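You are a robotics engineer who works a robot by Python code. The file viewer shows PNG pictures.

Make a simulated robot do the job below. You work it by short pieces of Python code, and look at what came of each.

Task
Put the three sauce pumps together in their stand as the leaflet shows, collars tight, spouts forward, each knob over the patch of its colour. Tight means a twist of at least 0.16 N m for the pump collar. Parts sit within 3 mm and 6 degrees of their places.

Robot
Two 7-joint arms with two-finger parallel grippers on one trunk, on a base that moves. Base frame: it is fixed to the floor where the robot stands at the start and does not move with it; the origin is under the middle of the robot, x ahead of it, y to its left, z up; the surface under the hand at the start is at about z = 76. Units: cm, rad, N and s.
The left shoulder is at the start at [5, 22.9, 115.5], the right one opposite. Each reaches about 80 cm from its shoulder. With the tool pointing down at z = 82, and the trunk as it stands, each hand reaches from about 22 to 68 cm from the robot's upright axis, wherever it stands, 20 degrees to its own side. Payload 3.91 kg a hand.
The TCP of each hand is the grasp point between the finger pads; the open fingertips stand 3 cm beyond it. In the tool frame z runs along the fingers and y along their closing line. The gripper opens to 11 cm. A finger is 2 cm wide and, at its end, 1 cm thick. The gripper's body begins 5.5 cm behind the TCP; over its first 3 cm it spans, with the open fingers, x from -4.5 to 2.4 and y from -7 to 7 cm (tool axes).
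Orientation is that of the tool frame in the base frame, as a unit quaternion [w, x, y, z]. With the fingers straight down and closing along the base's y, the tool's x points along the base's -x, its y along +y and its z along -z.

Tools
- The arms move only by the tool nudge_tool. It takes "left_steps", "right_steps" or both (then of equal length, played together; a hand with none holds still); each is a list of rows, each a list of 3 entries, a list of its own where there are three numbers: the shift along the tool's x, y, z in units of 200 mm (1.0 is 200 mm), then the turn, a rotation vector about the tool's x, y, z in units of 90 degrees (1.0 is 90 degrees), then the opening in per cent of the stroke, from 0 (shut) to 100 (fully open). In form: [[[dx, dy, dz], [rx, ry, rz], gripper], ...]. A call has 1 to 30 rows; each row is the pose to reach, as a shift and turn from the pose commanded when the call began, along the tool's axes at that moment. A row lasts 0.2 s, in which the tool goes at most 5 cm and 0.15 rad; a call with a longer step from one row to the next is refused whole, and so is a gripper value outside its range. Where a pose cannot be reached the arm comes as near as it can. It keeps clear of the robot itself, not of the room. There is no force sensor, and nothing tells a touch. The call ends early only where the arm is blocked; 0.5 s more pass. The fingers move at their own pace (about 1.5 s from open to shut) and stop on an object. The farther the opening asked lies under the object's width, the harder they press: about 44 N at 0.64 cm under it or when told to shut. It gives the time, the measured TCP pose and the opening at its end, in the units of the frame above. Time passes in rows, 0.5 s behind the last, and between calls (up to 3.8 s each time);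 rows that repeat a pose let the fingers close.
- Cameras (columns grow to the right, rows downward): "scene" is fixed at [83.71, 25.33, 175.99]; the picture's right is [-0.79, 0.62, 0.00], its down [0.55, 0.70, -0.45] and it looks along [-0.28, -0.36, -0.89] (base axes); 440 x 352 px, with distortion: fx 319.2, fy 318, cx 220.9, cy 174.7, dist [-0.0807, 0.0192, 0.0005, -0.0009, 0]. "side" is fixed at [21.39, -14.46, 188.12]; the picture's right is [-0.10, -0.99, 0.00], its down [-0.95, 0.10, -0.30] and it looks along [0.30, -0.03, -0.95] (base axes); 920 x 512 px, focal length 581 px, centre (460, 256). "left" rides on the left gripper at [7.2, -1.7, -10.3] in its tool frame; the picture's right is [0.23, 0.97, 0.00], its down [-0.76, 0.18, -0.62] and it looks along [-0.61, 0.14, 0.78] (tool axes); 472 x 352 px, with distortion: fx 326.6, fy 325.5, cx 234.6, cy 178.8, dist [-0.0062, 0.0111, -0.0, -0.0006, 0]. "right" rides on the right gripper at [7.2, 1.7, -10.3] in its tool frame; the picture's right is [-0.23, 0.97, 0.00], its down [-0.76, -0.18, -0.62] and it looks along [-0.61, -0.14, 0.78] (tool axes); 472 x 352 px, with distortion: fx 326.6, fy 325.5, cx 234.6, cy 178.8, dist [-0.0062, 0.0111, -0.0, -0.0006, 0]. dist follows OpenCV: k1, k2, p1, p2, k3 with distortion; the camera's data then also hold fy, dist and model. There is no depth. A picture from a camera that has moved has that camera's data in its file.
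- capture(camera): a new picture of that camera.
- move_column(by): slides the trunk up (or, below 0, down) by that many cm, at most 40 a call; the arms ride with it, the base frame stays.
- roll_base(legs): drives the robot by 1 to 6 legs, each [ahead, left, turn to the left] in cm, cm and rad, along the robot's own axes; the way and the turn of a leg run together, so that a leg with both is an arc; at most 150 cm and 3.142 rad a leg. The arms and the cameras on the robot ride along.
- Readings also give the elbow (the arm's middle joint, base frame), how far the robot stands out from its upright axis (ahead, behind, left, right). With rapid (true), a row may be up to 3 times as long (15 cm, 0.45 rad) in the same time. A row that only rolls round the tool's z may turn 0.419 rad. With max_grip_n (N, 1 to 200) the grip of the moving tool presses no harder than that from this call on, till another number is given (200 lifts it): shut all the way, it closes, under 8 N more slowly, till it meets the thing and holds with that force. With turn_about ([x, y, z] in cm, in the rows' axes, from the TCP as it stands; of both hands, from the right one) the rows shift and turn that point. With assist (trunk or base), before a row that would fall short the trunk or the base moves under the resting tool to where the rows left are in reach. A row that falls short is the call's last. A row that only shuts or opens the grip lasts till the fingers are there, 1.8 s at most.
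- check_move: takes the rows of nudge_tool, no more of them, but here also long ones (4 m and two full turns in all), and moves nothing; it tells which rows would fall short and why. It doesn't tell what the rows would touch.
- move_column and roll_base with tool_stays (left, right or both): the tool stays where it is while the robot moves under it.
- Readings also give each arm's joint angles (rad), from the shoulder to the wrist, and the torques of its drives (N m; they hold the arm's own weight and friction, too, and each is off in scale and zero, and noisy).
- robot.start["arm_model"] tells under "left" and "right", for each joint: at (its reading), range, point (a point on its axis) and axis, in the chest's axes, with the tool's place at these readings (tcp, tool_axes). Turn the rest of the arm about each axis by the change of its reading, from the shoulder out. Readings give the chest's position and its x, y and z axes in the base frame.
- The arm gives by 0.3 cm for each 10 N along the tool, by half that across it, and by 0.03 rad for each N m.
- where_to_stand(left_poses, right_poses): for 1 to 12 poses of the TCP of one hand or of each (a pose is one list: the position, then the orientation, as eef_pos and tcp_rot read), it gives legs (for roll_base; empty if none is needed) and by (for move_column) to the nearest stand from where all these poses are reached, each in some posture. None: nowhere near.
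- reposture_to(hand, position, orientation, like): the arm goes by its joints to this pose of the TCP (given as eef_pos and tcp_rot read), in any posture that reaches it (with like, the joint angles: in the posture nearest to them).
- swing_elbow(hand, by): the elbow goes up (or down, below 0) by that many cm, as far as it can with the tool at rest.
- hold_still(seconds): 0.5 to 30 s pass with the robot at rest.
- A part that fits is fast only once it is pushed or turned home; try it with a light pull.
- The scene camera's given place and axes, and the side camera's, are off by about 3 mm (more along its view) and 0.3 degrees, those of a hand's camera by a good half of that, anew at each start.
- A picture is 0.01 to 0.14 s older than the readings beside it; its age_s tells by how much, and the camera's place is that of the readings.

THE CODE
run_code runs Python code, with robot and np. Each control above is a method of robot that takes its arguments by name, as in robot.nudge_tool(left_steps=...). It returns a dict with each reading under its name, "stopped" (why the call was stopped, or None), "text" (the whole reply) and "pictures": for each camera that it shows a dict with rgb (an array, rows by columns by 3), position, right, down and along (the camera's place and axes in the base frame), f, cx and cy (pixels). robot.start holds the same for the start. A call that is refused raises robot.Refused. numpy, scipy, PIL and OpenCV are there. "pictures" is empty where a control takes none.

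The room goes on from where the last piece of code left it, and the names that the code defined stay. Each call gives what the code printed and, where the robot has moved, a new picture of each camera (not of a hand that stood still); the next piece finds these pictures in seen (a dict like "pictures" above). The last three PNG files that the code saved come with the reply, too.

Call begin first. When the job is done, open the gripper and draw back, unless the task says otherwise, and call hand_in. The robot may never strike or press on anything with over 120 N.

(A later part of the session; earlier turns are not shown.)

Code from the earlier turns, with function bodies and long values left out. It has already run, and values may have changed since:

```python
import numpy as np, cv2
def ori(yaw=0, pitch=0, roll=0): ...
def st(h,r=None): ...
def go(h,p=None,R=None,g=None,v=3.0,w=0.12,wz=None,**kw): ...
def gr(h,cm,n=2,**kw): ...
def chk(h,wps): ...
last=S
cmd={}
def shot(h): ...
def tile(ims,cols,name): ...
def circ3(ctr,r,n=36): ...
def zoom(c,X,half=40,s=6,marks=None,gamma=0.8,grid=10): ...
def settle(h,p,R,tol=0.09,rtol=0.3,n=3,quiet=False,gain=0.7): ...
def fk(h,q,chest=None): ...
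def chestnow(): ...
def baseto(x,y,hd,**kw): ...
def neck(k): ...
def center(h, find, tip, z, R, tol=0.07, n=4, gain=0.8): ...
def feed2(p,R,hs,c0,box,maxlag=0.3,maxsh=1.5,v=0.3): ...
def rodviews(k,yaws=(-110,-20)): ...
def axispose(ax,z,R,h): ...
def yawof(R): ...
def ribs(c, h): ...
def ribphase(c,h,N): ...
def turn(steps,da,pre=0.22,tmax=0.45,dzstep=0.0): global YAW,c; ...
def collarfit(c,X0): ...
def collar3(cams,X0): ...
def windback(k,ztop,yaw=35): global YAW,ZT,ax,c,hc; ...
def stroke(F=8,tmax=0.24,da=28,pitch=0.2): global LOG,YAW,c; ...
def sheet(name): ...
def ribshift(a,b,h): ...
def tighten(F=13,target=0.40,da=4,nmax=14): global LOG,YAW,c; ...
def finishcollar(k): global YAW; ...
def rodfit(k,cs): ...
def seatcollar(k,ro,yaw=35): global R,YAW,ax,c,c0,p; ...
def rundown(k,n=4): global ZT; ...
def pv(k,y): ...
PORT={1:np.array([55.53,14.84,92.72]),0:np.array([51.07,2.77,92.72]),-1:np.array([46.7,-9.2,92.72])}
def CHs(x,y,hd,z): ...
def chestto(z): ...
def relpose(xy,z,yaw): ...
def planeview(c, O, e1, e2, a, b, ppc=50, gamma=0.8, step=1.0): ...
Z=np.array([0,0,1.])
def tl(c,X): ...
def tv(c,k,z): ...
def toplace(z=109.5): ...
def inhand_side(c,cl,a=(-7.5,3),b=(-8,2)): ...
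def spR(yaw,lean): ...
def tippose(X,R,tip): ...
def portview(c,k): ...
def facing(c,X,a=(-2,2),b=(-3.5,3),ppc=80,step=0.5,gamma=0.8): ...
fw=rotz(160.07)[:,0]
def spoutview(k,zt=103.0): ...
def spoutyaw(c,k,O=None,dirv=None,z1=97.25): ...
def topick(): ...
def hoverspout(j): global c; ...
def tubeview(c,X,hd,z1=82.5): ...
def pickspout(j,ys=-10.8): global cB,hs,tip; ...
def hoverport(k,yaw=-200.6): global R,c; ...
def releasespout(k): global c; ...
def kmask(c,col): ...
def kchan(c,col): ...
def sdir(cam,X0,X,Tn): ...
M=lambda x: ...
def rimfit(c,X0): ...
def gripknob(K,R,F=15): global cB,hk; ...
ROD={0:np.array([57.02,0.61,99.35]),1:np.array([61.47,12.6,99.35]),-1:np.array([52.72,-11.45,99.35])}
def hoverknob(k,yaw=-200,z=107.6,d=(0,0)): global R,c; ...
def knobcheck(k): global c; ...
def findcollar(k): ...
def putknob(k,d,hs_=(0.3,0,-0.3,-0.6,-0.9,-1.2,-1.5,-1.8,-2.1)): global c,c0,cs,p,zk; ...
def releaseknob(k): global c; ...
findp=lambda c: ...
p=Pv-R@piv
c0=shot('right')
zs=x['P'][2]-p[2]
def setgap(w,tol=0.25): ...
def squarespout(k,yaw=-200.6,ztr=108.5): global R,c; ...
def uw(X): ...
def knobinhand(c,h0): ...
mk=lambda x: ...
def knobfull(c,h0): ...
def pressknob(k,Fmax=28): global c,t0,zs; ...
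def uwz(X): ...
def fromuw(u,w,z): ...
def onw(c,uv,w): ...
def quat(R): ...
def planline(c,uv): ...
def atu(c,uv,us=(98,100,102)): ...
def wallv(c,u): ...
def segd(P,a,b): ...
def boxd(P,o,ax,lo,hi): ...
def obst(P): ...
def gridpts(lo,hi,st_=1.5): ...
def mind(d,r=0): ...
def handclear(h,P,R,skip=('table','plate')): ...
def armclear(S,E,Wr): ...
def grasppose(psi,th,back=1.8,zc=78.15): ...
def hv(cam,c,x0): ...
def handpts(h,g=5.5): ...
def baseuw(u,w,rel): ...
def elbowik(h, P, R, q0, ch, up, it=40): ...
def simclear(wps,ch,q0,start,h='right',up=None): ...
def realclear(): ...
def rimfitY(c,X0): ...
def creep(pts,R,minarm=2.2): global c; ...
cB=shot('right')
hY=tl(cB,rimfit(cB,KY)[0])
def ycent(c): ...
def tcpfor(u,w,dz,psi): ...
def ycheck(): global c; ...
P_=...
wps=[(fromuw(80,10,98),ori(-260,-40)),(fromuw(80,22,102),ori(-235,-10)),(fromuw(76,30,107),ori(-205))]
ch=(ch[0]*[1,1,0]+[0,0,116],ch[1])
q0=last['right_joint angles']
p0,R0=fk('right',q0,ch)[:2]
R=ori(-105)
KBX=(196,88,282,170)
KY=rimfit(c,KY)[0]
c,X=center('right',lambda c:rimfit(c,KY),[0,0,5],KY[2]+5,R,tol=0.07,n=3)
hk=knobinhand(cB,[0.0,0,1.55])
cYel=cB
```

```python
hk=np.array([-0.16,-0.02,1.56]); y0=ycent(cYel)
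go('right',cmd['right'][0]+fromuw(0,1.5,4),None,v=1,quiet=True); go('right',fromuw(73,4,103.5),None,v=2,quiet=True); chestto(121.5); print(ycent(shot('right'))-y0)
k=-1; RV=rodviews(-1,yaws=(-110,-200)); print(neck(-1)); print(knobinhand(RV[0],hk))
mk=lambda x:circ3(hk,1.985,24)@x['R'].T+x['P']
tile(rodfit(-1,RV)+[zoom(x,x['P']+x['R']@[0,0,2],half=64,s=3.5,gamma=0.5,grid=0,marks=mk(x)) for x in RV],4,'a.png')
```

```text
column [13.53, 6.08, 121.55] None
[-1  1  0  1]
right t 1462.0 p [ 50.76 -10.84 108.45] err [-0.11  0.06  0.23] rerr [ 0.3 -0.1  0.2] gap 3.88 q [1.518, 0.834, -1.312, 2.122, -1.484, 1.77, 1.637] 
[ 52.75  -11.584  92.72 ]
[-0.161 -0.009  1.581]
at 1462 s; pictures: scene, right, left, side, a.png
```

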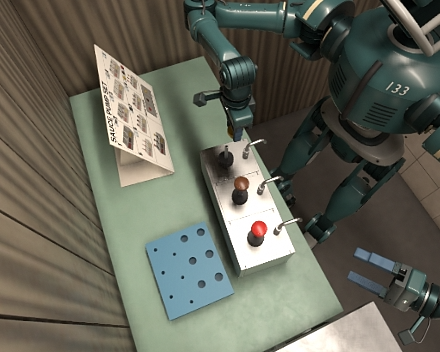

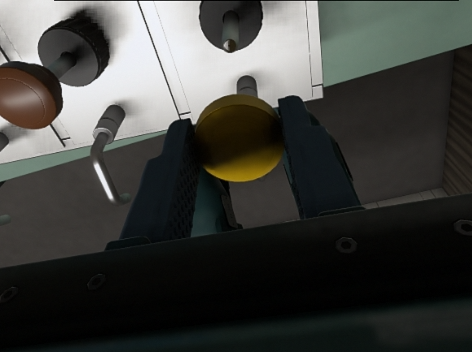

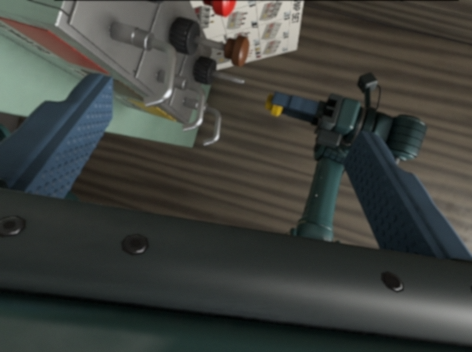

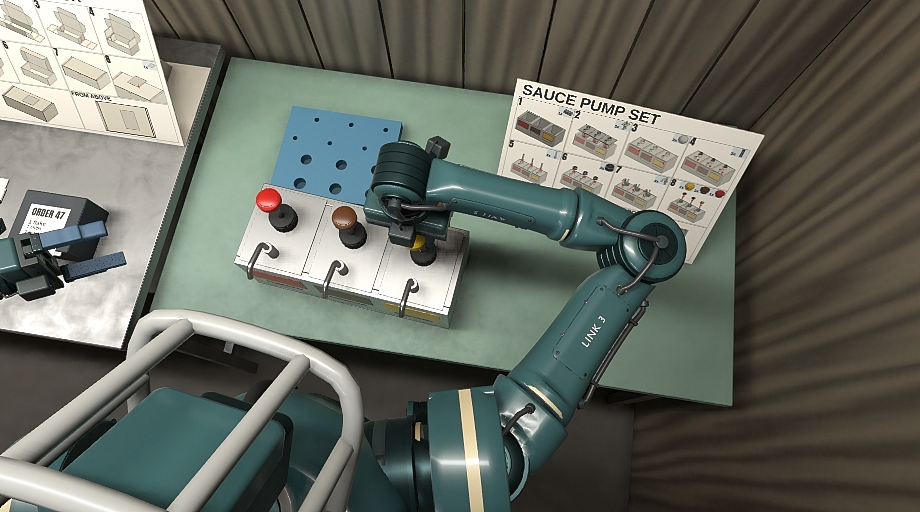

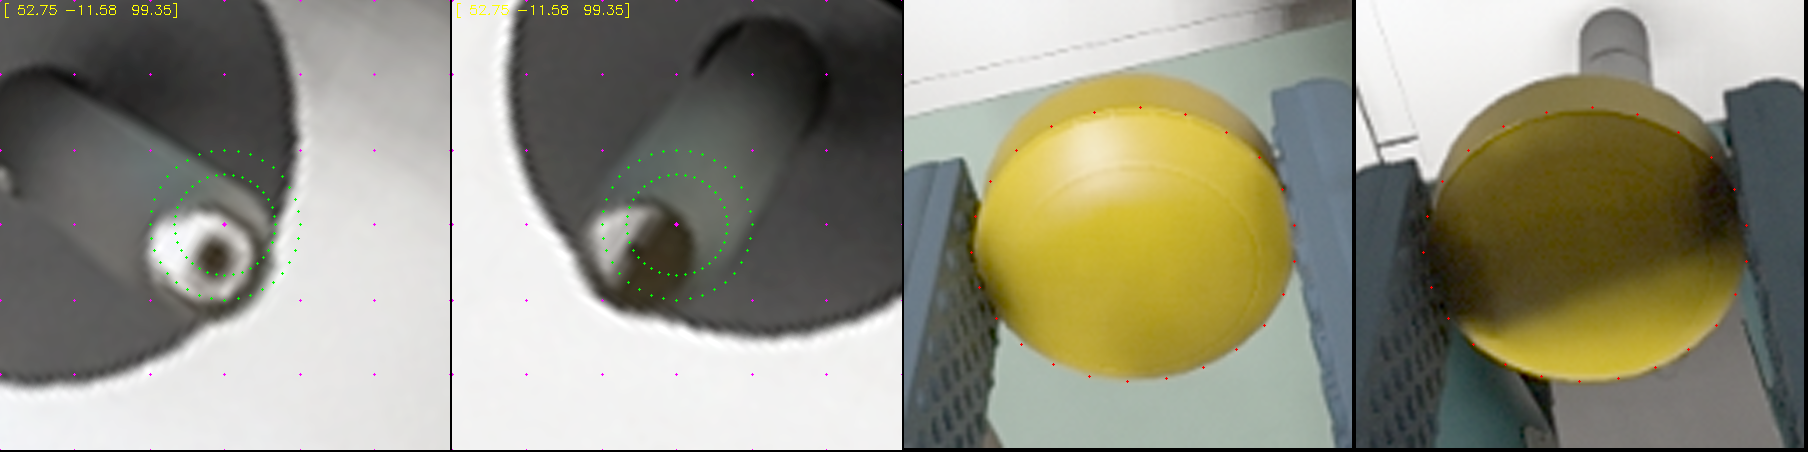

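```python
ROD[-1][:2]=[52.58,-11.4]; tile(hoverknob(-1),2,'a.png')
```

```text
settle 2 err [ 0.15 -0.07 -0.02] [-0.07  0.36  0.18]
hub [ 52.7  -11.47 103.52] collar [ 52.71 -11.43  93.5 ] off [0.   0.04]
at 1464 s; pictures: scene, right, side, a.png
```

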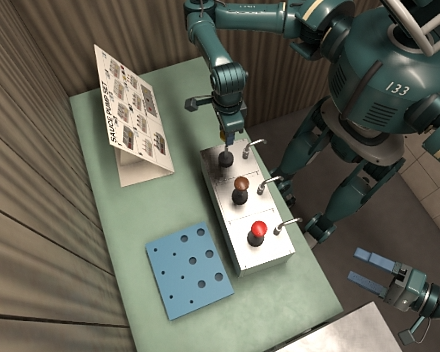

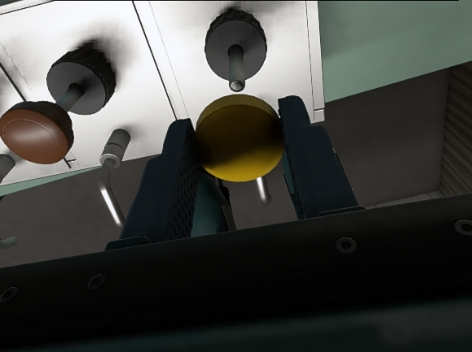

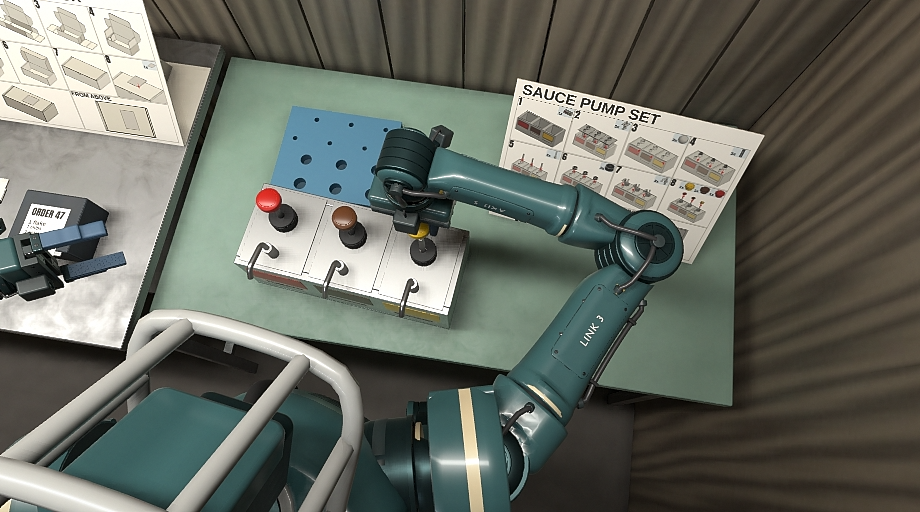

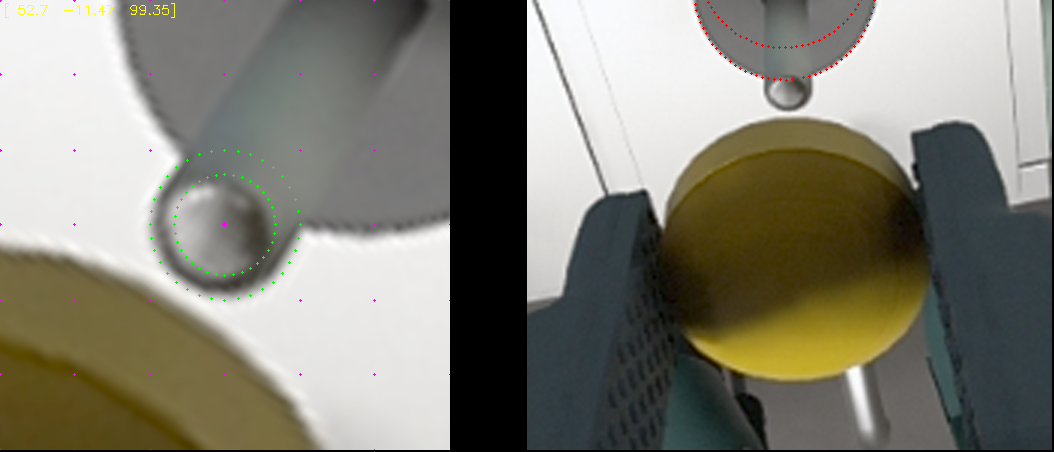

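```python
ROD[-1][:2]=[52.68,-11.43]; putknob(-1,(-0.02,0.04))
```

```text
centre 0 off [0.15 0.26 0.01] fit 0.1 rot [ 0.1 -0.3 -0.2]
  centre 1 off [ 0.07 -0.08  0.06] fit 0.1 rot [ 0.1 -0.3 -0.3]
  centre 2 off [-0.09 -0.04  0.  ] fit 0.1 rot [ 0.1 -0.4 -0.2]
  centre 3 off [-0.09 -0.03 -0.01] fit 0.1 rot [ 0.1 -0.3 -0.2]
+0.30 z 103.59 err [-0.02 -0.15 -0.12] F [ 0.1 -0.  -0.2] shift [-0.   0.3] gap 3.88
+0.00 z 103.45 err [-0.16 -0.15  0.04] F [-0.1  0.2  1.5] shift [-0.   0.4] gap 3.88
-0.30 z 103.13 err [-0.03 -0.11  0.02] F [0.  0.  1.2] shift [-0.   0.3] gap 3.88
-0.60 z 102.76 err [ 0.02 -0.25 -0.05] F [-0.3  0.4  1.3] shift [-0.   0.3] gap 3.88
-0.90 z 102.49 err [-0.05 -0.21 -0.02] F [ 0.3 -0.1  1.2] shift [-0.1  0.4] gap 3.88
-1.20 z 102.35 err [ 0.05 -0.18  0.14] F [0.3 0.1 2.6] shift [-0.1  0.4] gap 3.88
-1.50 z 102.32 err [ 0.07 -0.23  0.41] F [ 0.7  0.6 11.5] shift [-0.1  0.4] gap 3.88
depth 1.09
at 1470 s; pictures: scene, right, side, a.png
```

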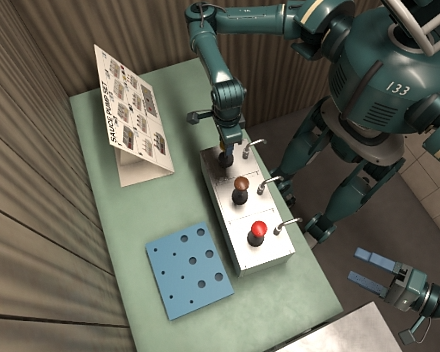

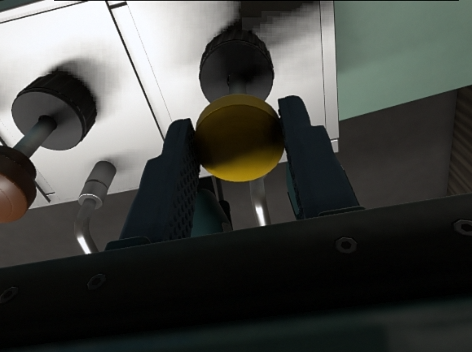

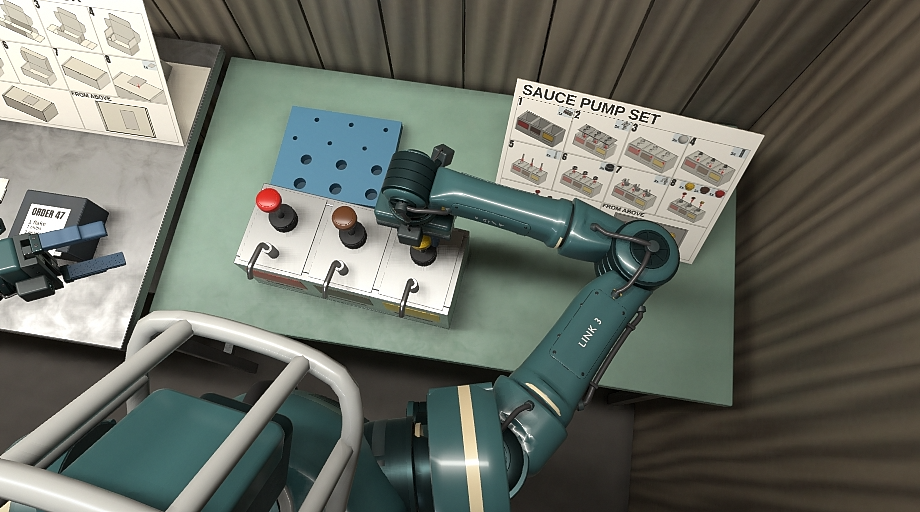

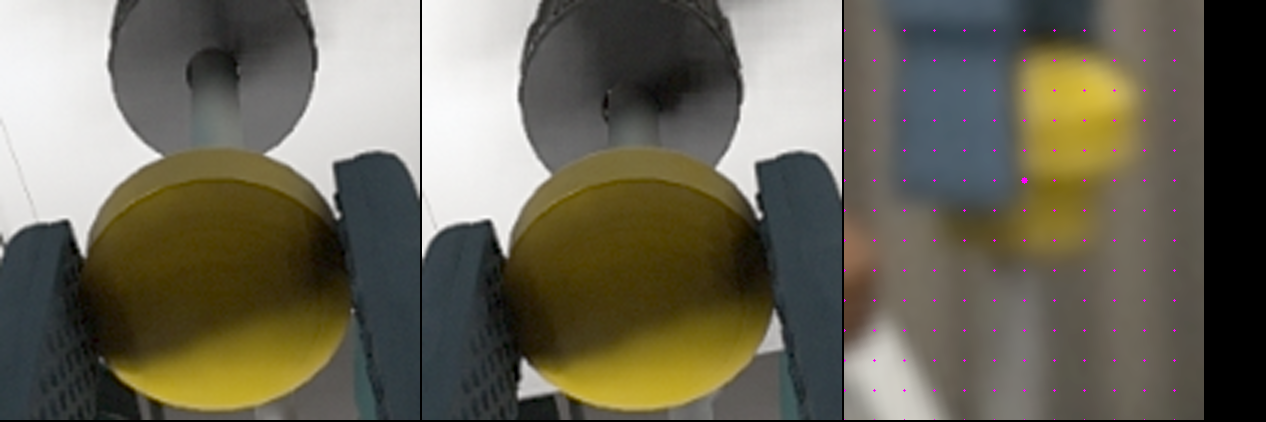

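```python
pressknob(-1)
```

```text
-0.4 z 102.41 err [ 0.03 -0.08  0.49] F [-0.3 -1.8  8.5] shift [-0.1  0.4]
-0.7 z 102.35 err [ 0.17 -0.12  0.73] F [-1.4 -1.9 16.4] shift [-0.   0.5]
-1.0 z 102.34 err [ 0.07 -0.1   1.02] F [-2.  -2.5 24.1] shift [-0.1  0.5]
-1.2 z 102.34 err [ 0.07 -0.04  1.22] F [-1.5 -2.9 27.4] shift [-0.1  0.7]
-1.4 z 102.29 err [ 0.11 -0.04  1.37] F [-1.5 -1.9 33.1] shift [-0.   0.8]
0 z 102.38 err [ 0.09 -0.08  0.06] F [ 1.6  0.1 -0.5] shift [-0.   0.8]
0.5 z 102.71 err [ 0.13 -0.14 -0.11] F [ 2.   1.8 -2. ] shift [-0.1  0.8]
1.0 z 103.31 err [ 0.12 -0.24 -0.01] F [ 2.6  2.4 -2.4] shift [-0.1  0.7]
1.4 z 103.58 err [-0.03 -0.22 -0.14] F [ 3.   3.2 -3.8] shift [-0.1  0.8]
1.8 z 104.01 err [ 0.1  -0.17 -0.11] F [ 2.7  3.4 -3.8] shift [-0.   0.8]
at 1480 s; pictures: scene, right, side, a.png
```

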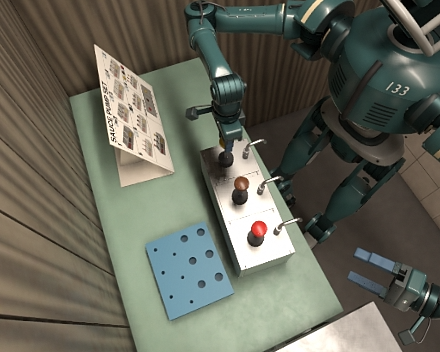

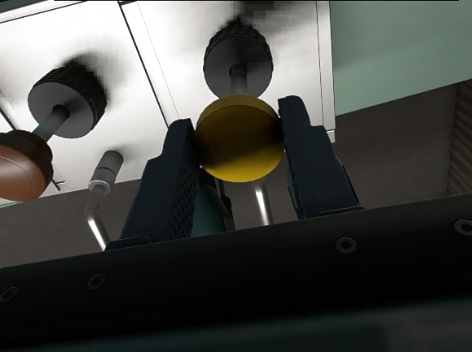

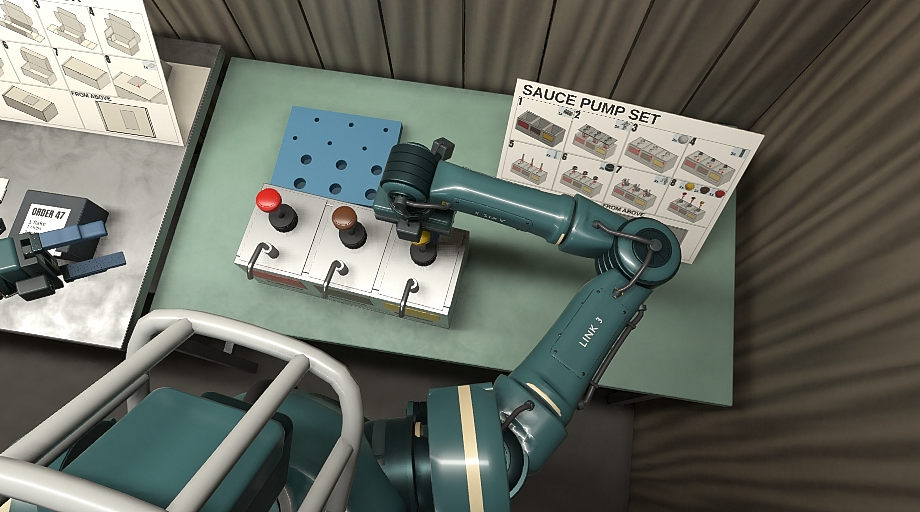

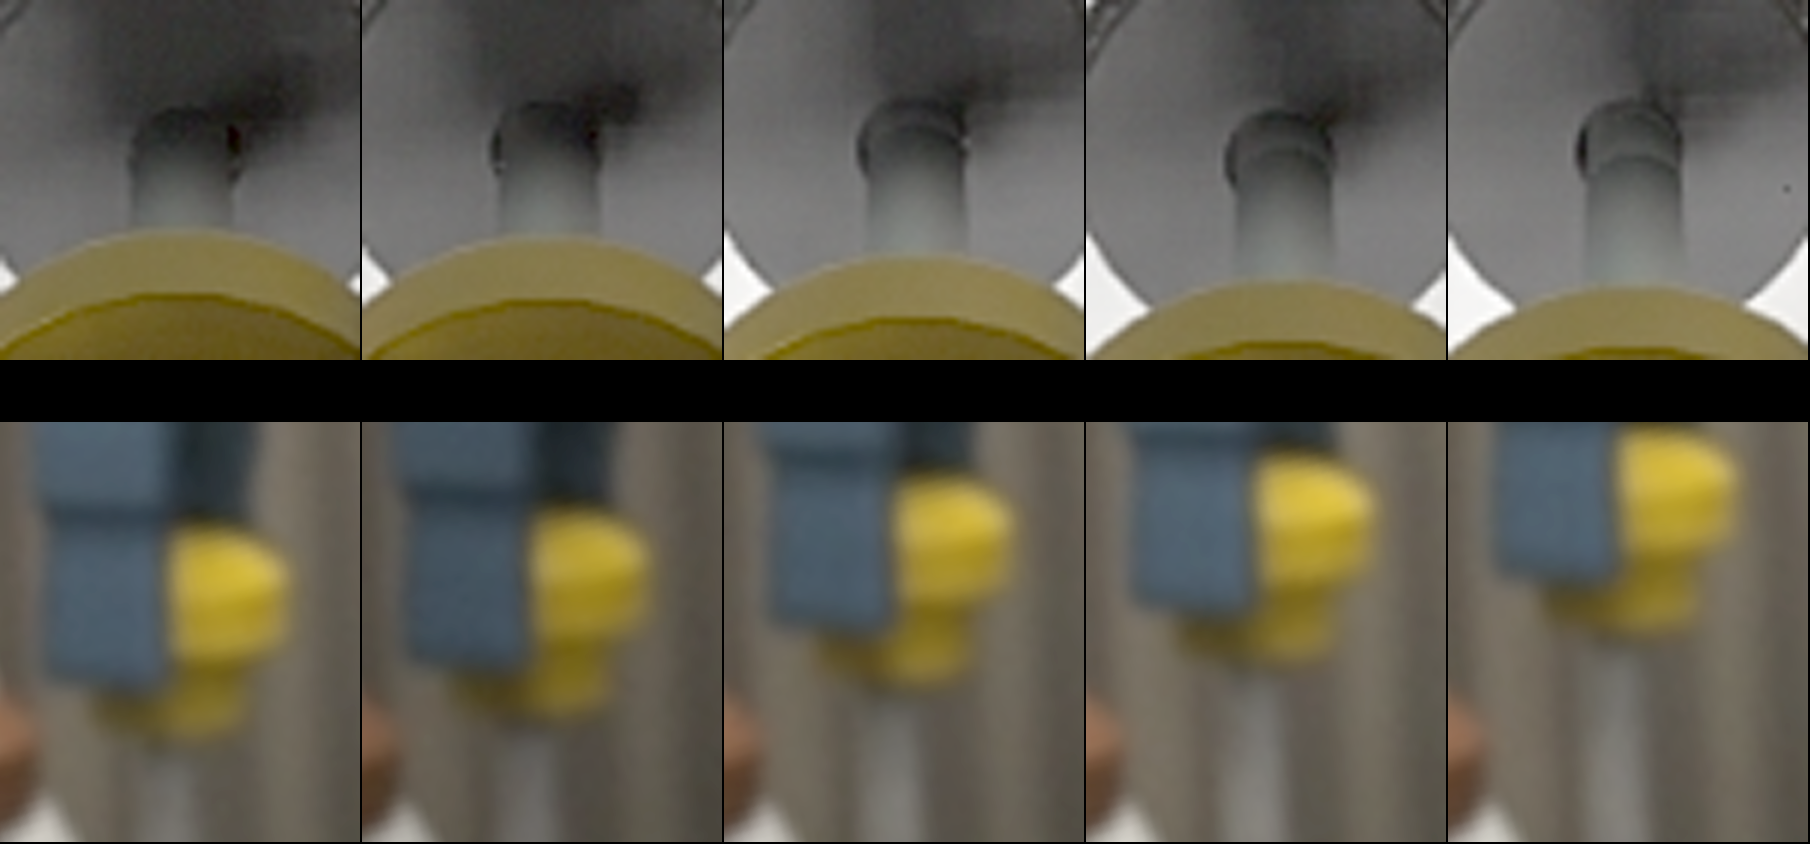

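```python
cs6=feed2(p,R,[zs-zk+d for d in (1.1,0.5,0.1,-0.15,-0.35)],c0,KBX,maxlag=0.3,maxsh=1.5); c=cs6[-1]
print(zk-c['P'][2], c['P'])
import inspect
```

```text
+0.01 z 103.40 err [ 0.06 -0.27 -0.02] F [-0.4 -0.1  3.6] shift [-0.1  0.7] gap 3.85
-0.59 z 102.79 err [ 0.01 -0.27 -0.03] F [-0.2 -0.3  4.3] shift [-0.1  0.8] gap 3.85
-0.99 z 102.39 err [ 0.03 -0.28 -0.03] F [0.  0.2 4.5] shift [-0.1  0.8] gap 3.85
-1.24 z 102.36 err [ 0.11 -0.22  0.19] F [-0.4 -0.1  7.8] shift [-0.1  0.9] gap 3.85
-1.44 z 102.35 err [ 0.08 -0.22  0.38] F [-1.1 -1.  13.7] shift [-0.1  0.9] gap 3.85
1.0611591685928943 [ 52.89  -11.548 102.349]
at 1483 s; pictures: scene, right, side
```

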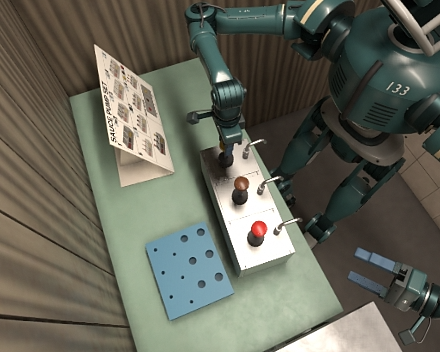

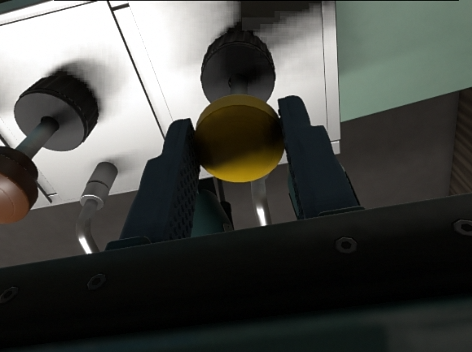

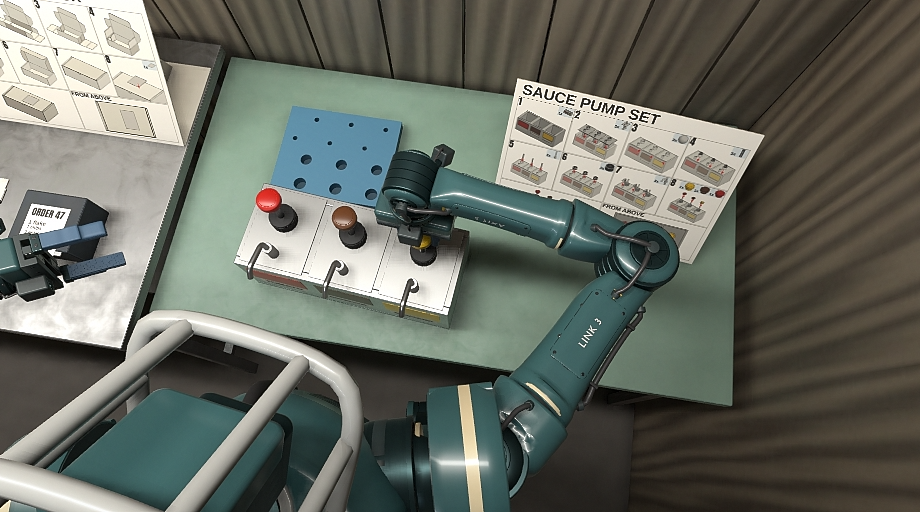

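```python
releaseknob(-1); st('right')
```

```text
right t 1487.3 p [ 52.82 -11.62 108.47] err [ 0.01 -0.3   0.27] rerr [-0.2 -0.1 -0. ] gap 6.51 q [1.545, 0.827, -1.33, 2.047, -1.487, 1.778, 1.573]
at 1487 s; pictures: scene, right, side, a.png
```

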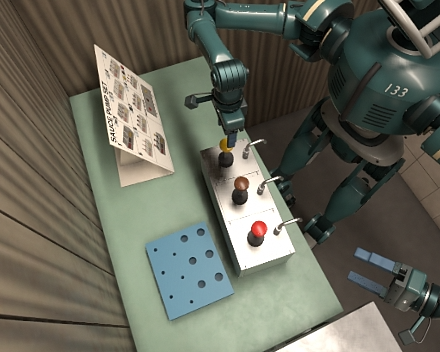

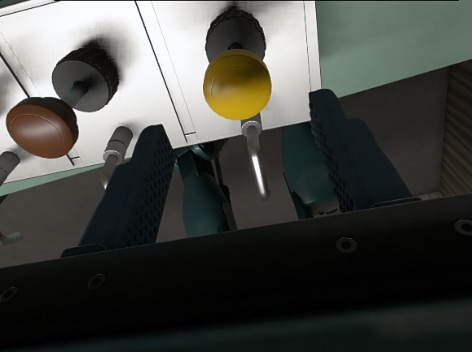

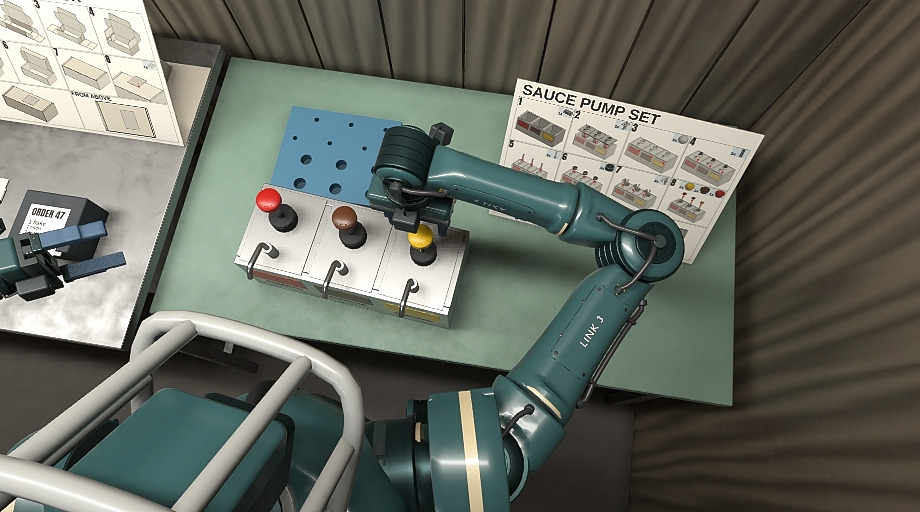

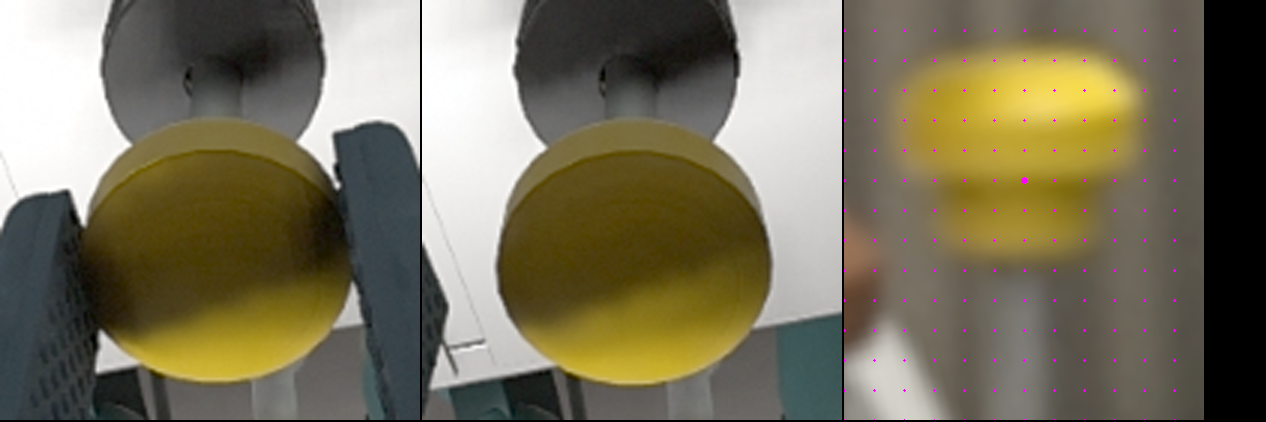

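```python
gr('right',9,n=5,max_grip_n=15,quiet=True)
views={}
for k in (-1,0,1):
    spoutview(k,zt=108.5)
    c=spoutview(k,zt=104); views[k]=c
    print(k, c['P'], c['gap'])
    try: print(spoutyaw(c,k)[0].round(2))
    except Exception as e: print(e)
    spoutview(k,zt=108.5)
tile([tubeview(views[k],PORT[k],160.07,97.25) for k in (1,0,-1)],3,'a.png')
tile([views[k]['rgb'] for k in (1,0,-1)],3,'b.png')
```

```text
-1 [ 44.4    -6.74  103.888] 9.05
[-0.03 -0.01  0.47]
0 [ 48.785   5.105 103.89 ] 9.05
[-0.13  3.92  0.45]
1 [ 53.314  17.248 103.906] 9.05
[ 0.01 -1.07  0.47]
at 1500 s; pictures: scene, right, side, a.png, b.png
```

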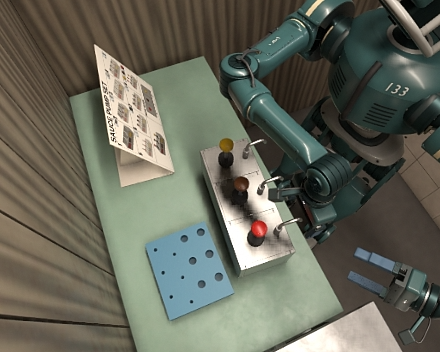

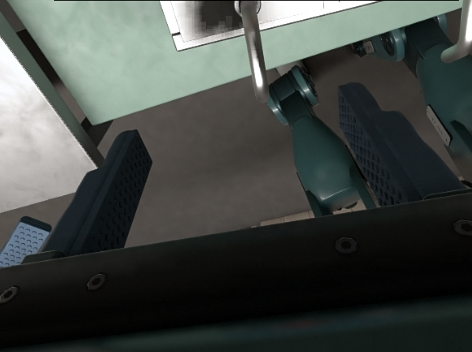

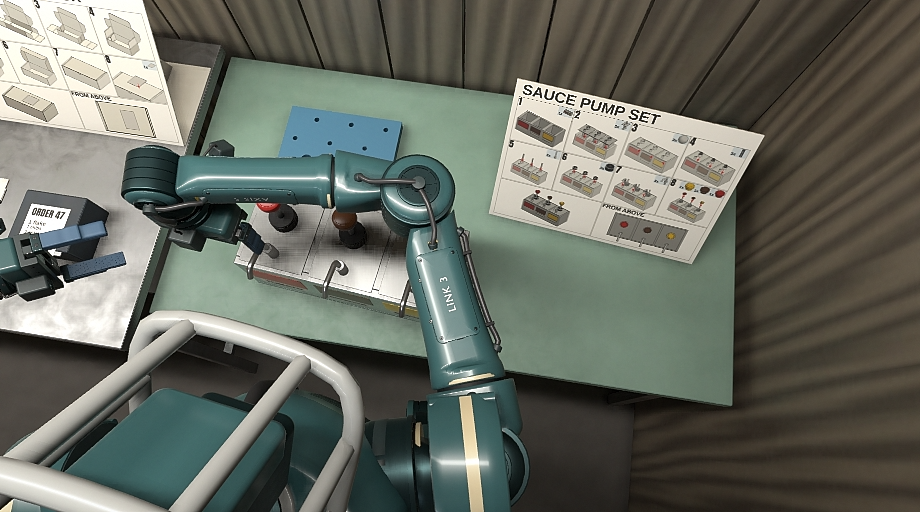

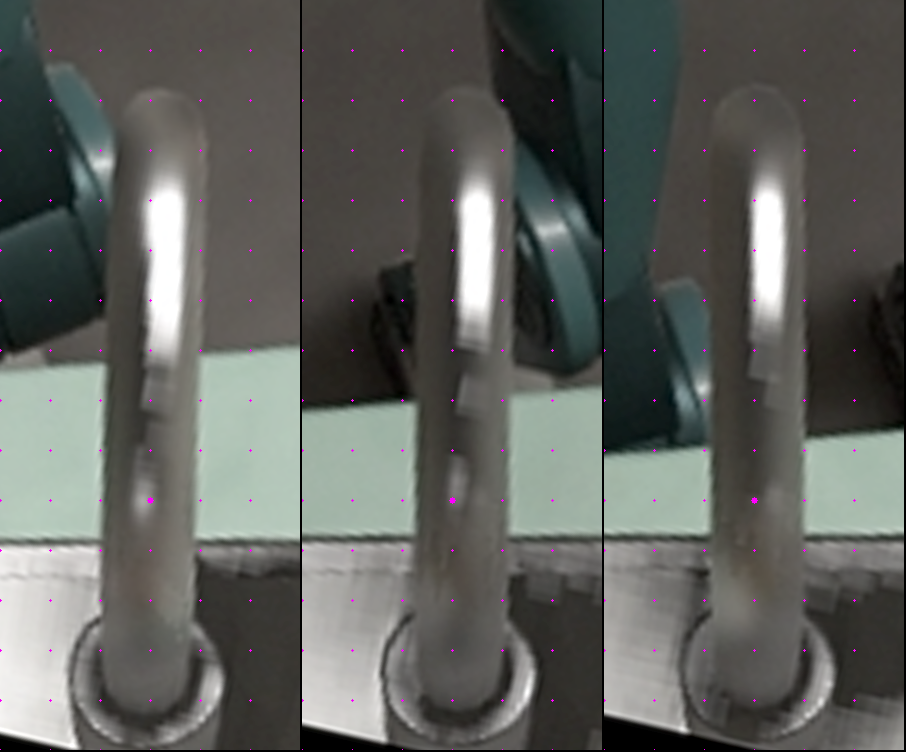

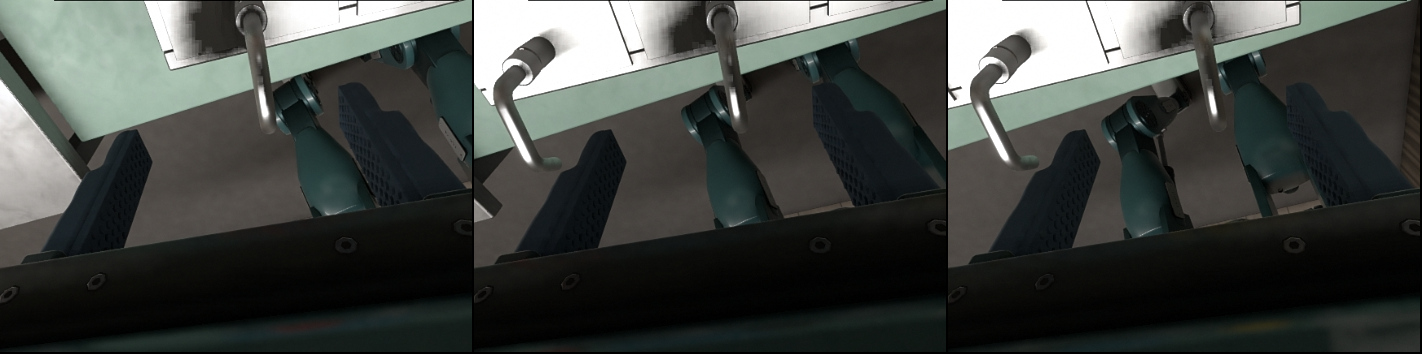

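```python
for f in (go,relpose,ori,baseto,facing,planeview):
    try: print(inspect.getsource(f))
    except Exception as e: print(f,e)
go('right',cmd['right'][0]+[0,0,4],None,v=1.5,quiet=True); st('right')
```

```text
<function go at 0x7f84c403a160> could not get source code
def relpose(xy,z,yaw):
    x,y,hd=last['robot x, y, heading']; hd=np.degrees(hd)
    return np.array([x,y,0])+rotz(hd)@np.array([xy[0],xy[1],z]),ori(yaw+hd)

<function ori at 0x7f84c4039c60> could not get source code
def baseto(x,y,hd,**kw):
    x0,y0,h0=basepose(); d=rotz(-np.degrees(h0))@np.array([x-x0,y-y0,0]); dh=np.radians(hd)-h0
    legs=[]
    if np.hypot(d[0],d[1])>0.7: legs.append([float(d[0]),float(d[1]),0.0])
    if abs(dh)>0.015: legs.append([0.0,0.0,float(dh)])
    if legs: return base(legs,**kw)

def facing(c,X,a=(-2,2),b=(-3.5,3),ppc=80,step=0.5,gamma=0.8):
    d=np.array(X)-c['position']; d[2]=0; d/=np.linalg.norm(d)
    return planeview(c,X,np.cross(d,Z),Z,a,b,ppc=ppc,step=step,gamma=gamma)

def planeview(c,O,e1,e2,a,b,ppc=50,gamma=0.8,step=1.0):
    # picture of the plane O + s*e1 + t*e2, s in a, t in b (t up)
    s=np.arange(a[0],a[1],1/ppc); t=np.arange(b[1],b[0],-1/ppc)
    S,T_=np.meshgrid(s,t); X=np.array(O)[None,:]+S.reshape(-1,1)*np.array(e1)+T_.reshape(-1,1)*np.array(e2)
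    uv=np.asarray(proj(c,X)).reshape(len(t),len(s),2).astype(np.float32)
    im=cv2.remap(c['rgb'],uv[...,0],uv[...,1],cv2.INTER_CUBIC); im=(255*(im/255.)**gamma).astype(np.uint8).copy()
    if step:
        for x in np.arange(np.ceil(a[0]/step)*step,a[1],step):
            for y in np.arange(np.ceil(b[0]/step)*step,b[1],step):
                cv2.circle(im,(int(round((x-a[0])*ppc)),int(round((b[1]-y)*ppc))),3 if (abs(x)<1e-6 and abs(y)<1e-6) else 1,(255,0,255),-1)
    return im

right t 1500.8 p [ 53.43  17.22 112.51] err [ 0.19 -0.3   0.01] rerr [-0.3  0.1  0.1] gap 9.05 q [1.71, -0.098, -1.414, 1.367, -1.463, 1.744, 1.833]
at 1501 s; pictures: scene, right, side
```

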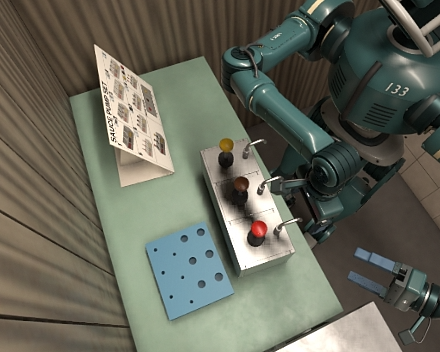

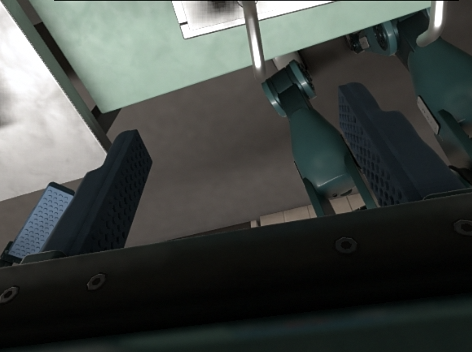

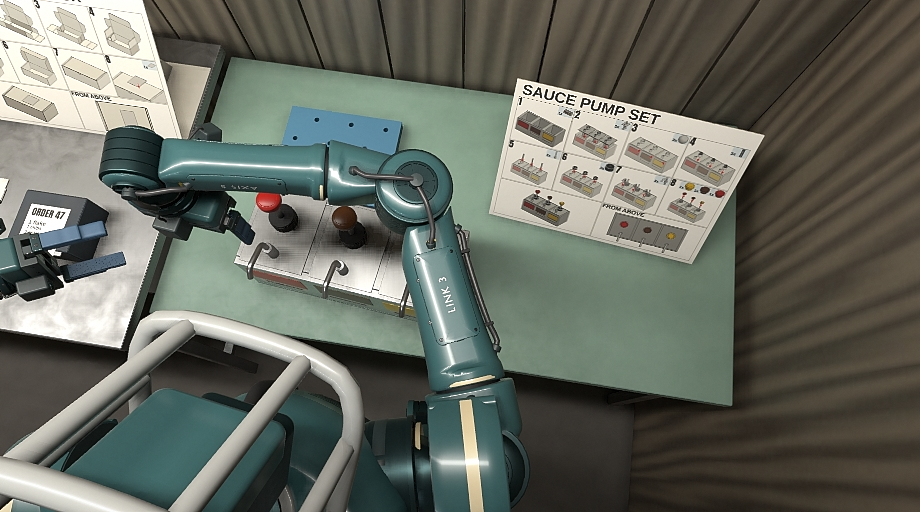

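```python
R=ori(-200); kv={}
for k in (1,0,-1):
    go('right',ROD[k]*[1,1,0]+[0,0,111]-1.7*R[:,1]-1.0*fw,R,v=2,quiet=True); kv[k]=shot('right')
    print(k,kv[k]['P'].round(2))
lat=np.cross(Z,fw)
tile([planeview(kv[k],ROD[k]*[1,1,0]+[0,0,100.75],lat,-fw,(-3,3),(-3,3),ppc=70,gamma=0.6,step=0.5) for k in (1,0,-1)],3,'a.png')
tile([kv[k]['rgb'] for k in (1,0,-1)],3,'b.png')
```

```text
1 [ 63.06  13.56 110.82]
0 [ 58.64   1.64 111.01]
-1 [ 54.22 -10.35 110.82]
at 1507 s; pictures: scene, right, side, a.png, b.png
```

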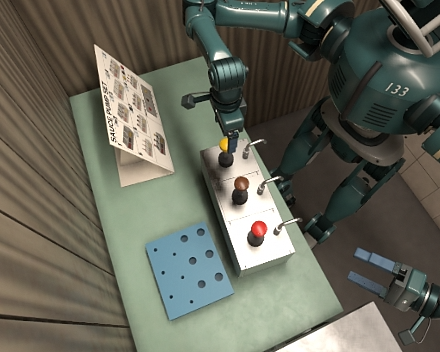

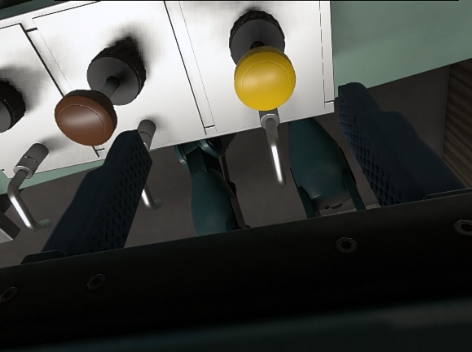

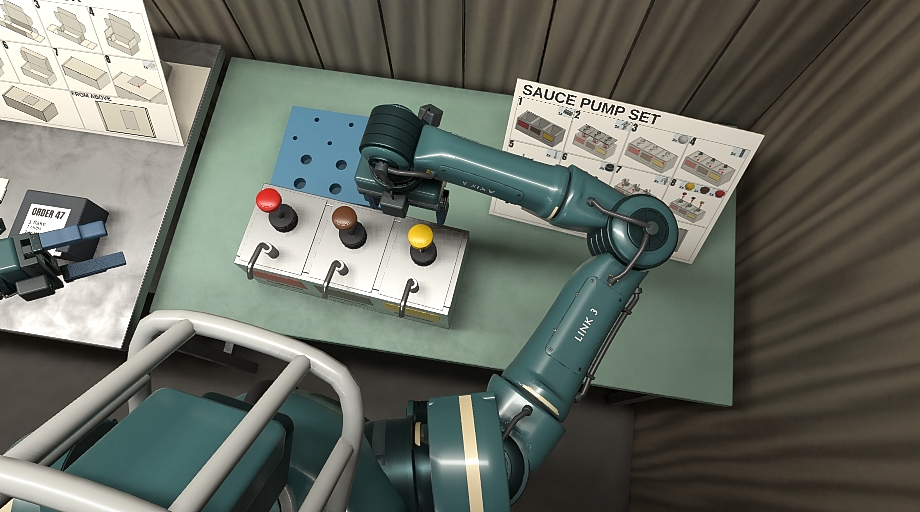

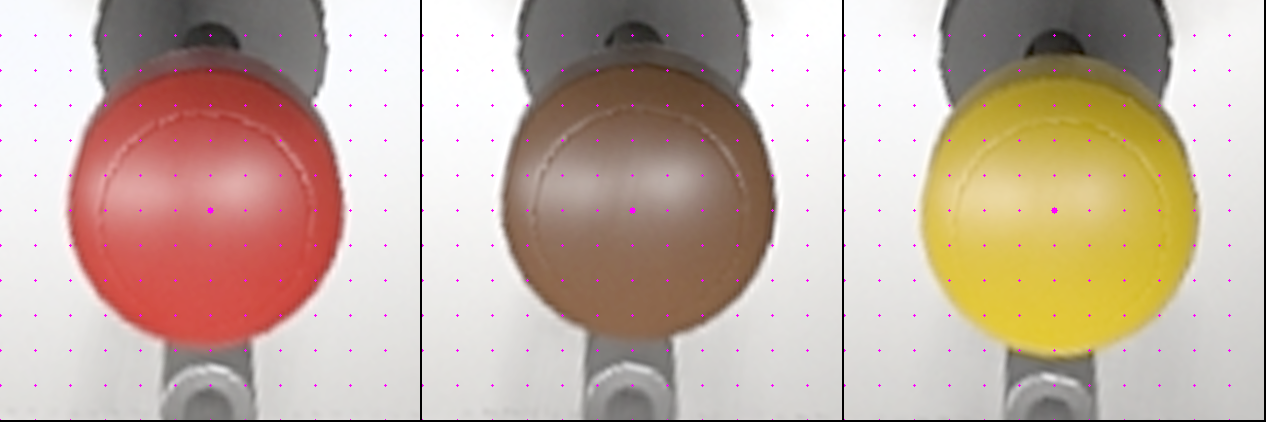

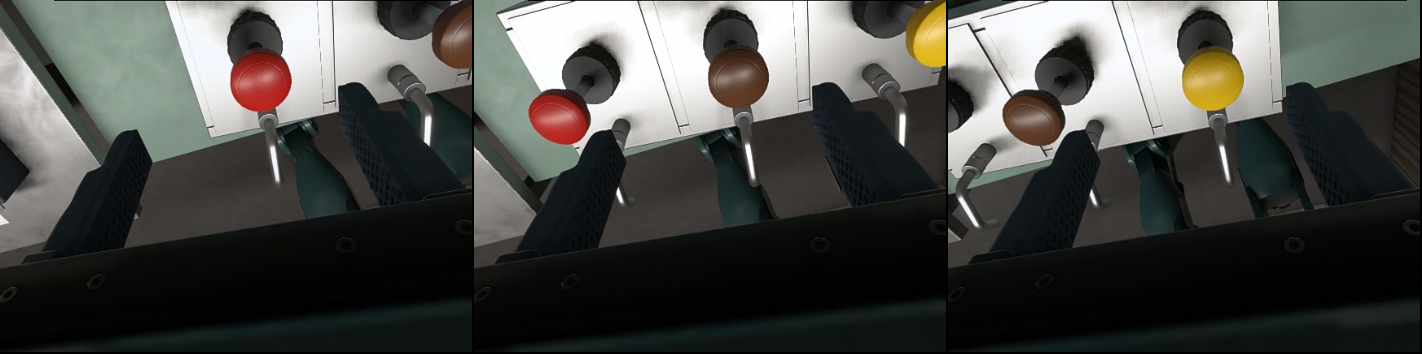

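```python
go('right',cmd['right'][0]+[0,0,3],None,v=1.5,quiet=True)
r=baseto(0,5,0); print(r['stopped'] if r else None, last['robot x, y, heading'])
r=robot.hold_still(seconds=3)
st('right'); st('left')
s1=robot.capture(camera='side')['pictures']['side']; s2=robot.capture(camera='scene')['pictures']['scene']
s0=robot.start['pictures']['side']
from PIL import Image
Image.fromarray(cv2.resize(s1['rgb'][160:350,215:495],None,fx=4.5,fy=4.5,interpolation=cv2.INTER_CUBIC)).save('a.png')
Image.fromarray(np.vstack([s0['rgb'],s1['rgb']])).save('b.png')
```

```text
base [0.05, 4.81, -0.003] [-0.23, 5.03, 121.62] None []
None [0.05, 4.81, -0.003]
right t 1509.0 p [ 40.52 -11.36 113.88] err [0. 0. 0.] rerr [0. 0. 0.] gap 9.05 q [1.738, 0.759, -1.405, 1.932, -1.356, 1.792, 1.553] 
left t 1509.0 p [ 38.5   33.95 109.15] err [0. 0. 0.] rerr [0. 0. 0.] gap 11.0 q [0.798, 1.653, -1.07, 1.969, -0.22, 0.867, -0.173]
at 1512 s; pictures: scene, right, left, side, a.png, b.png
```

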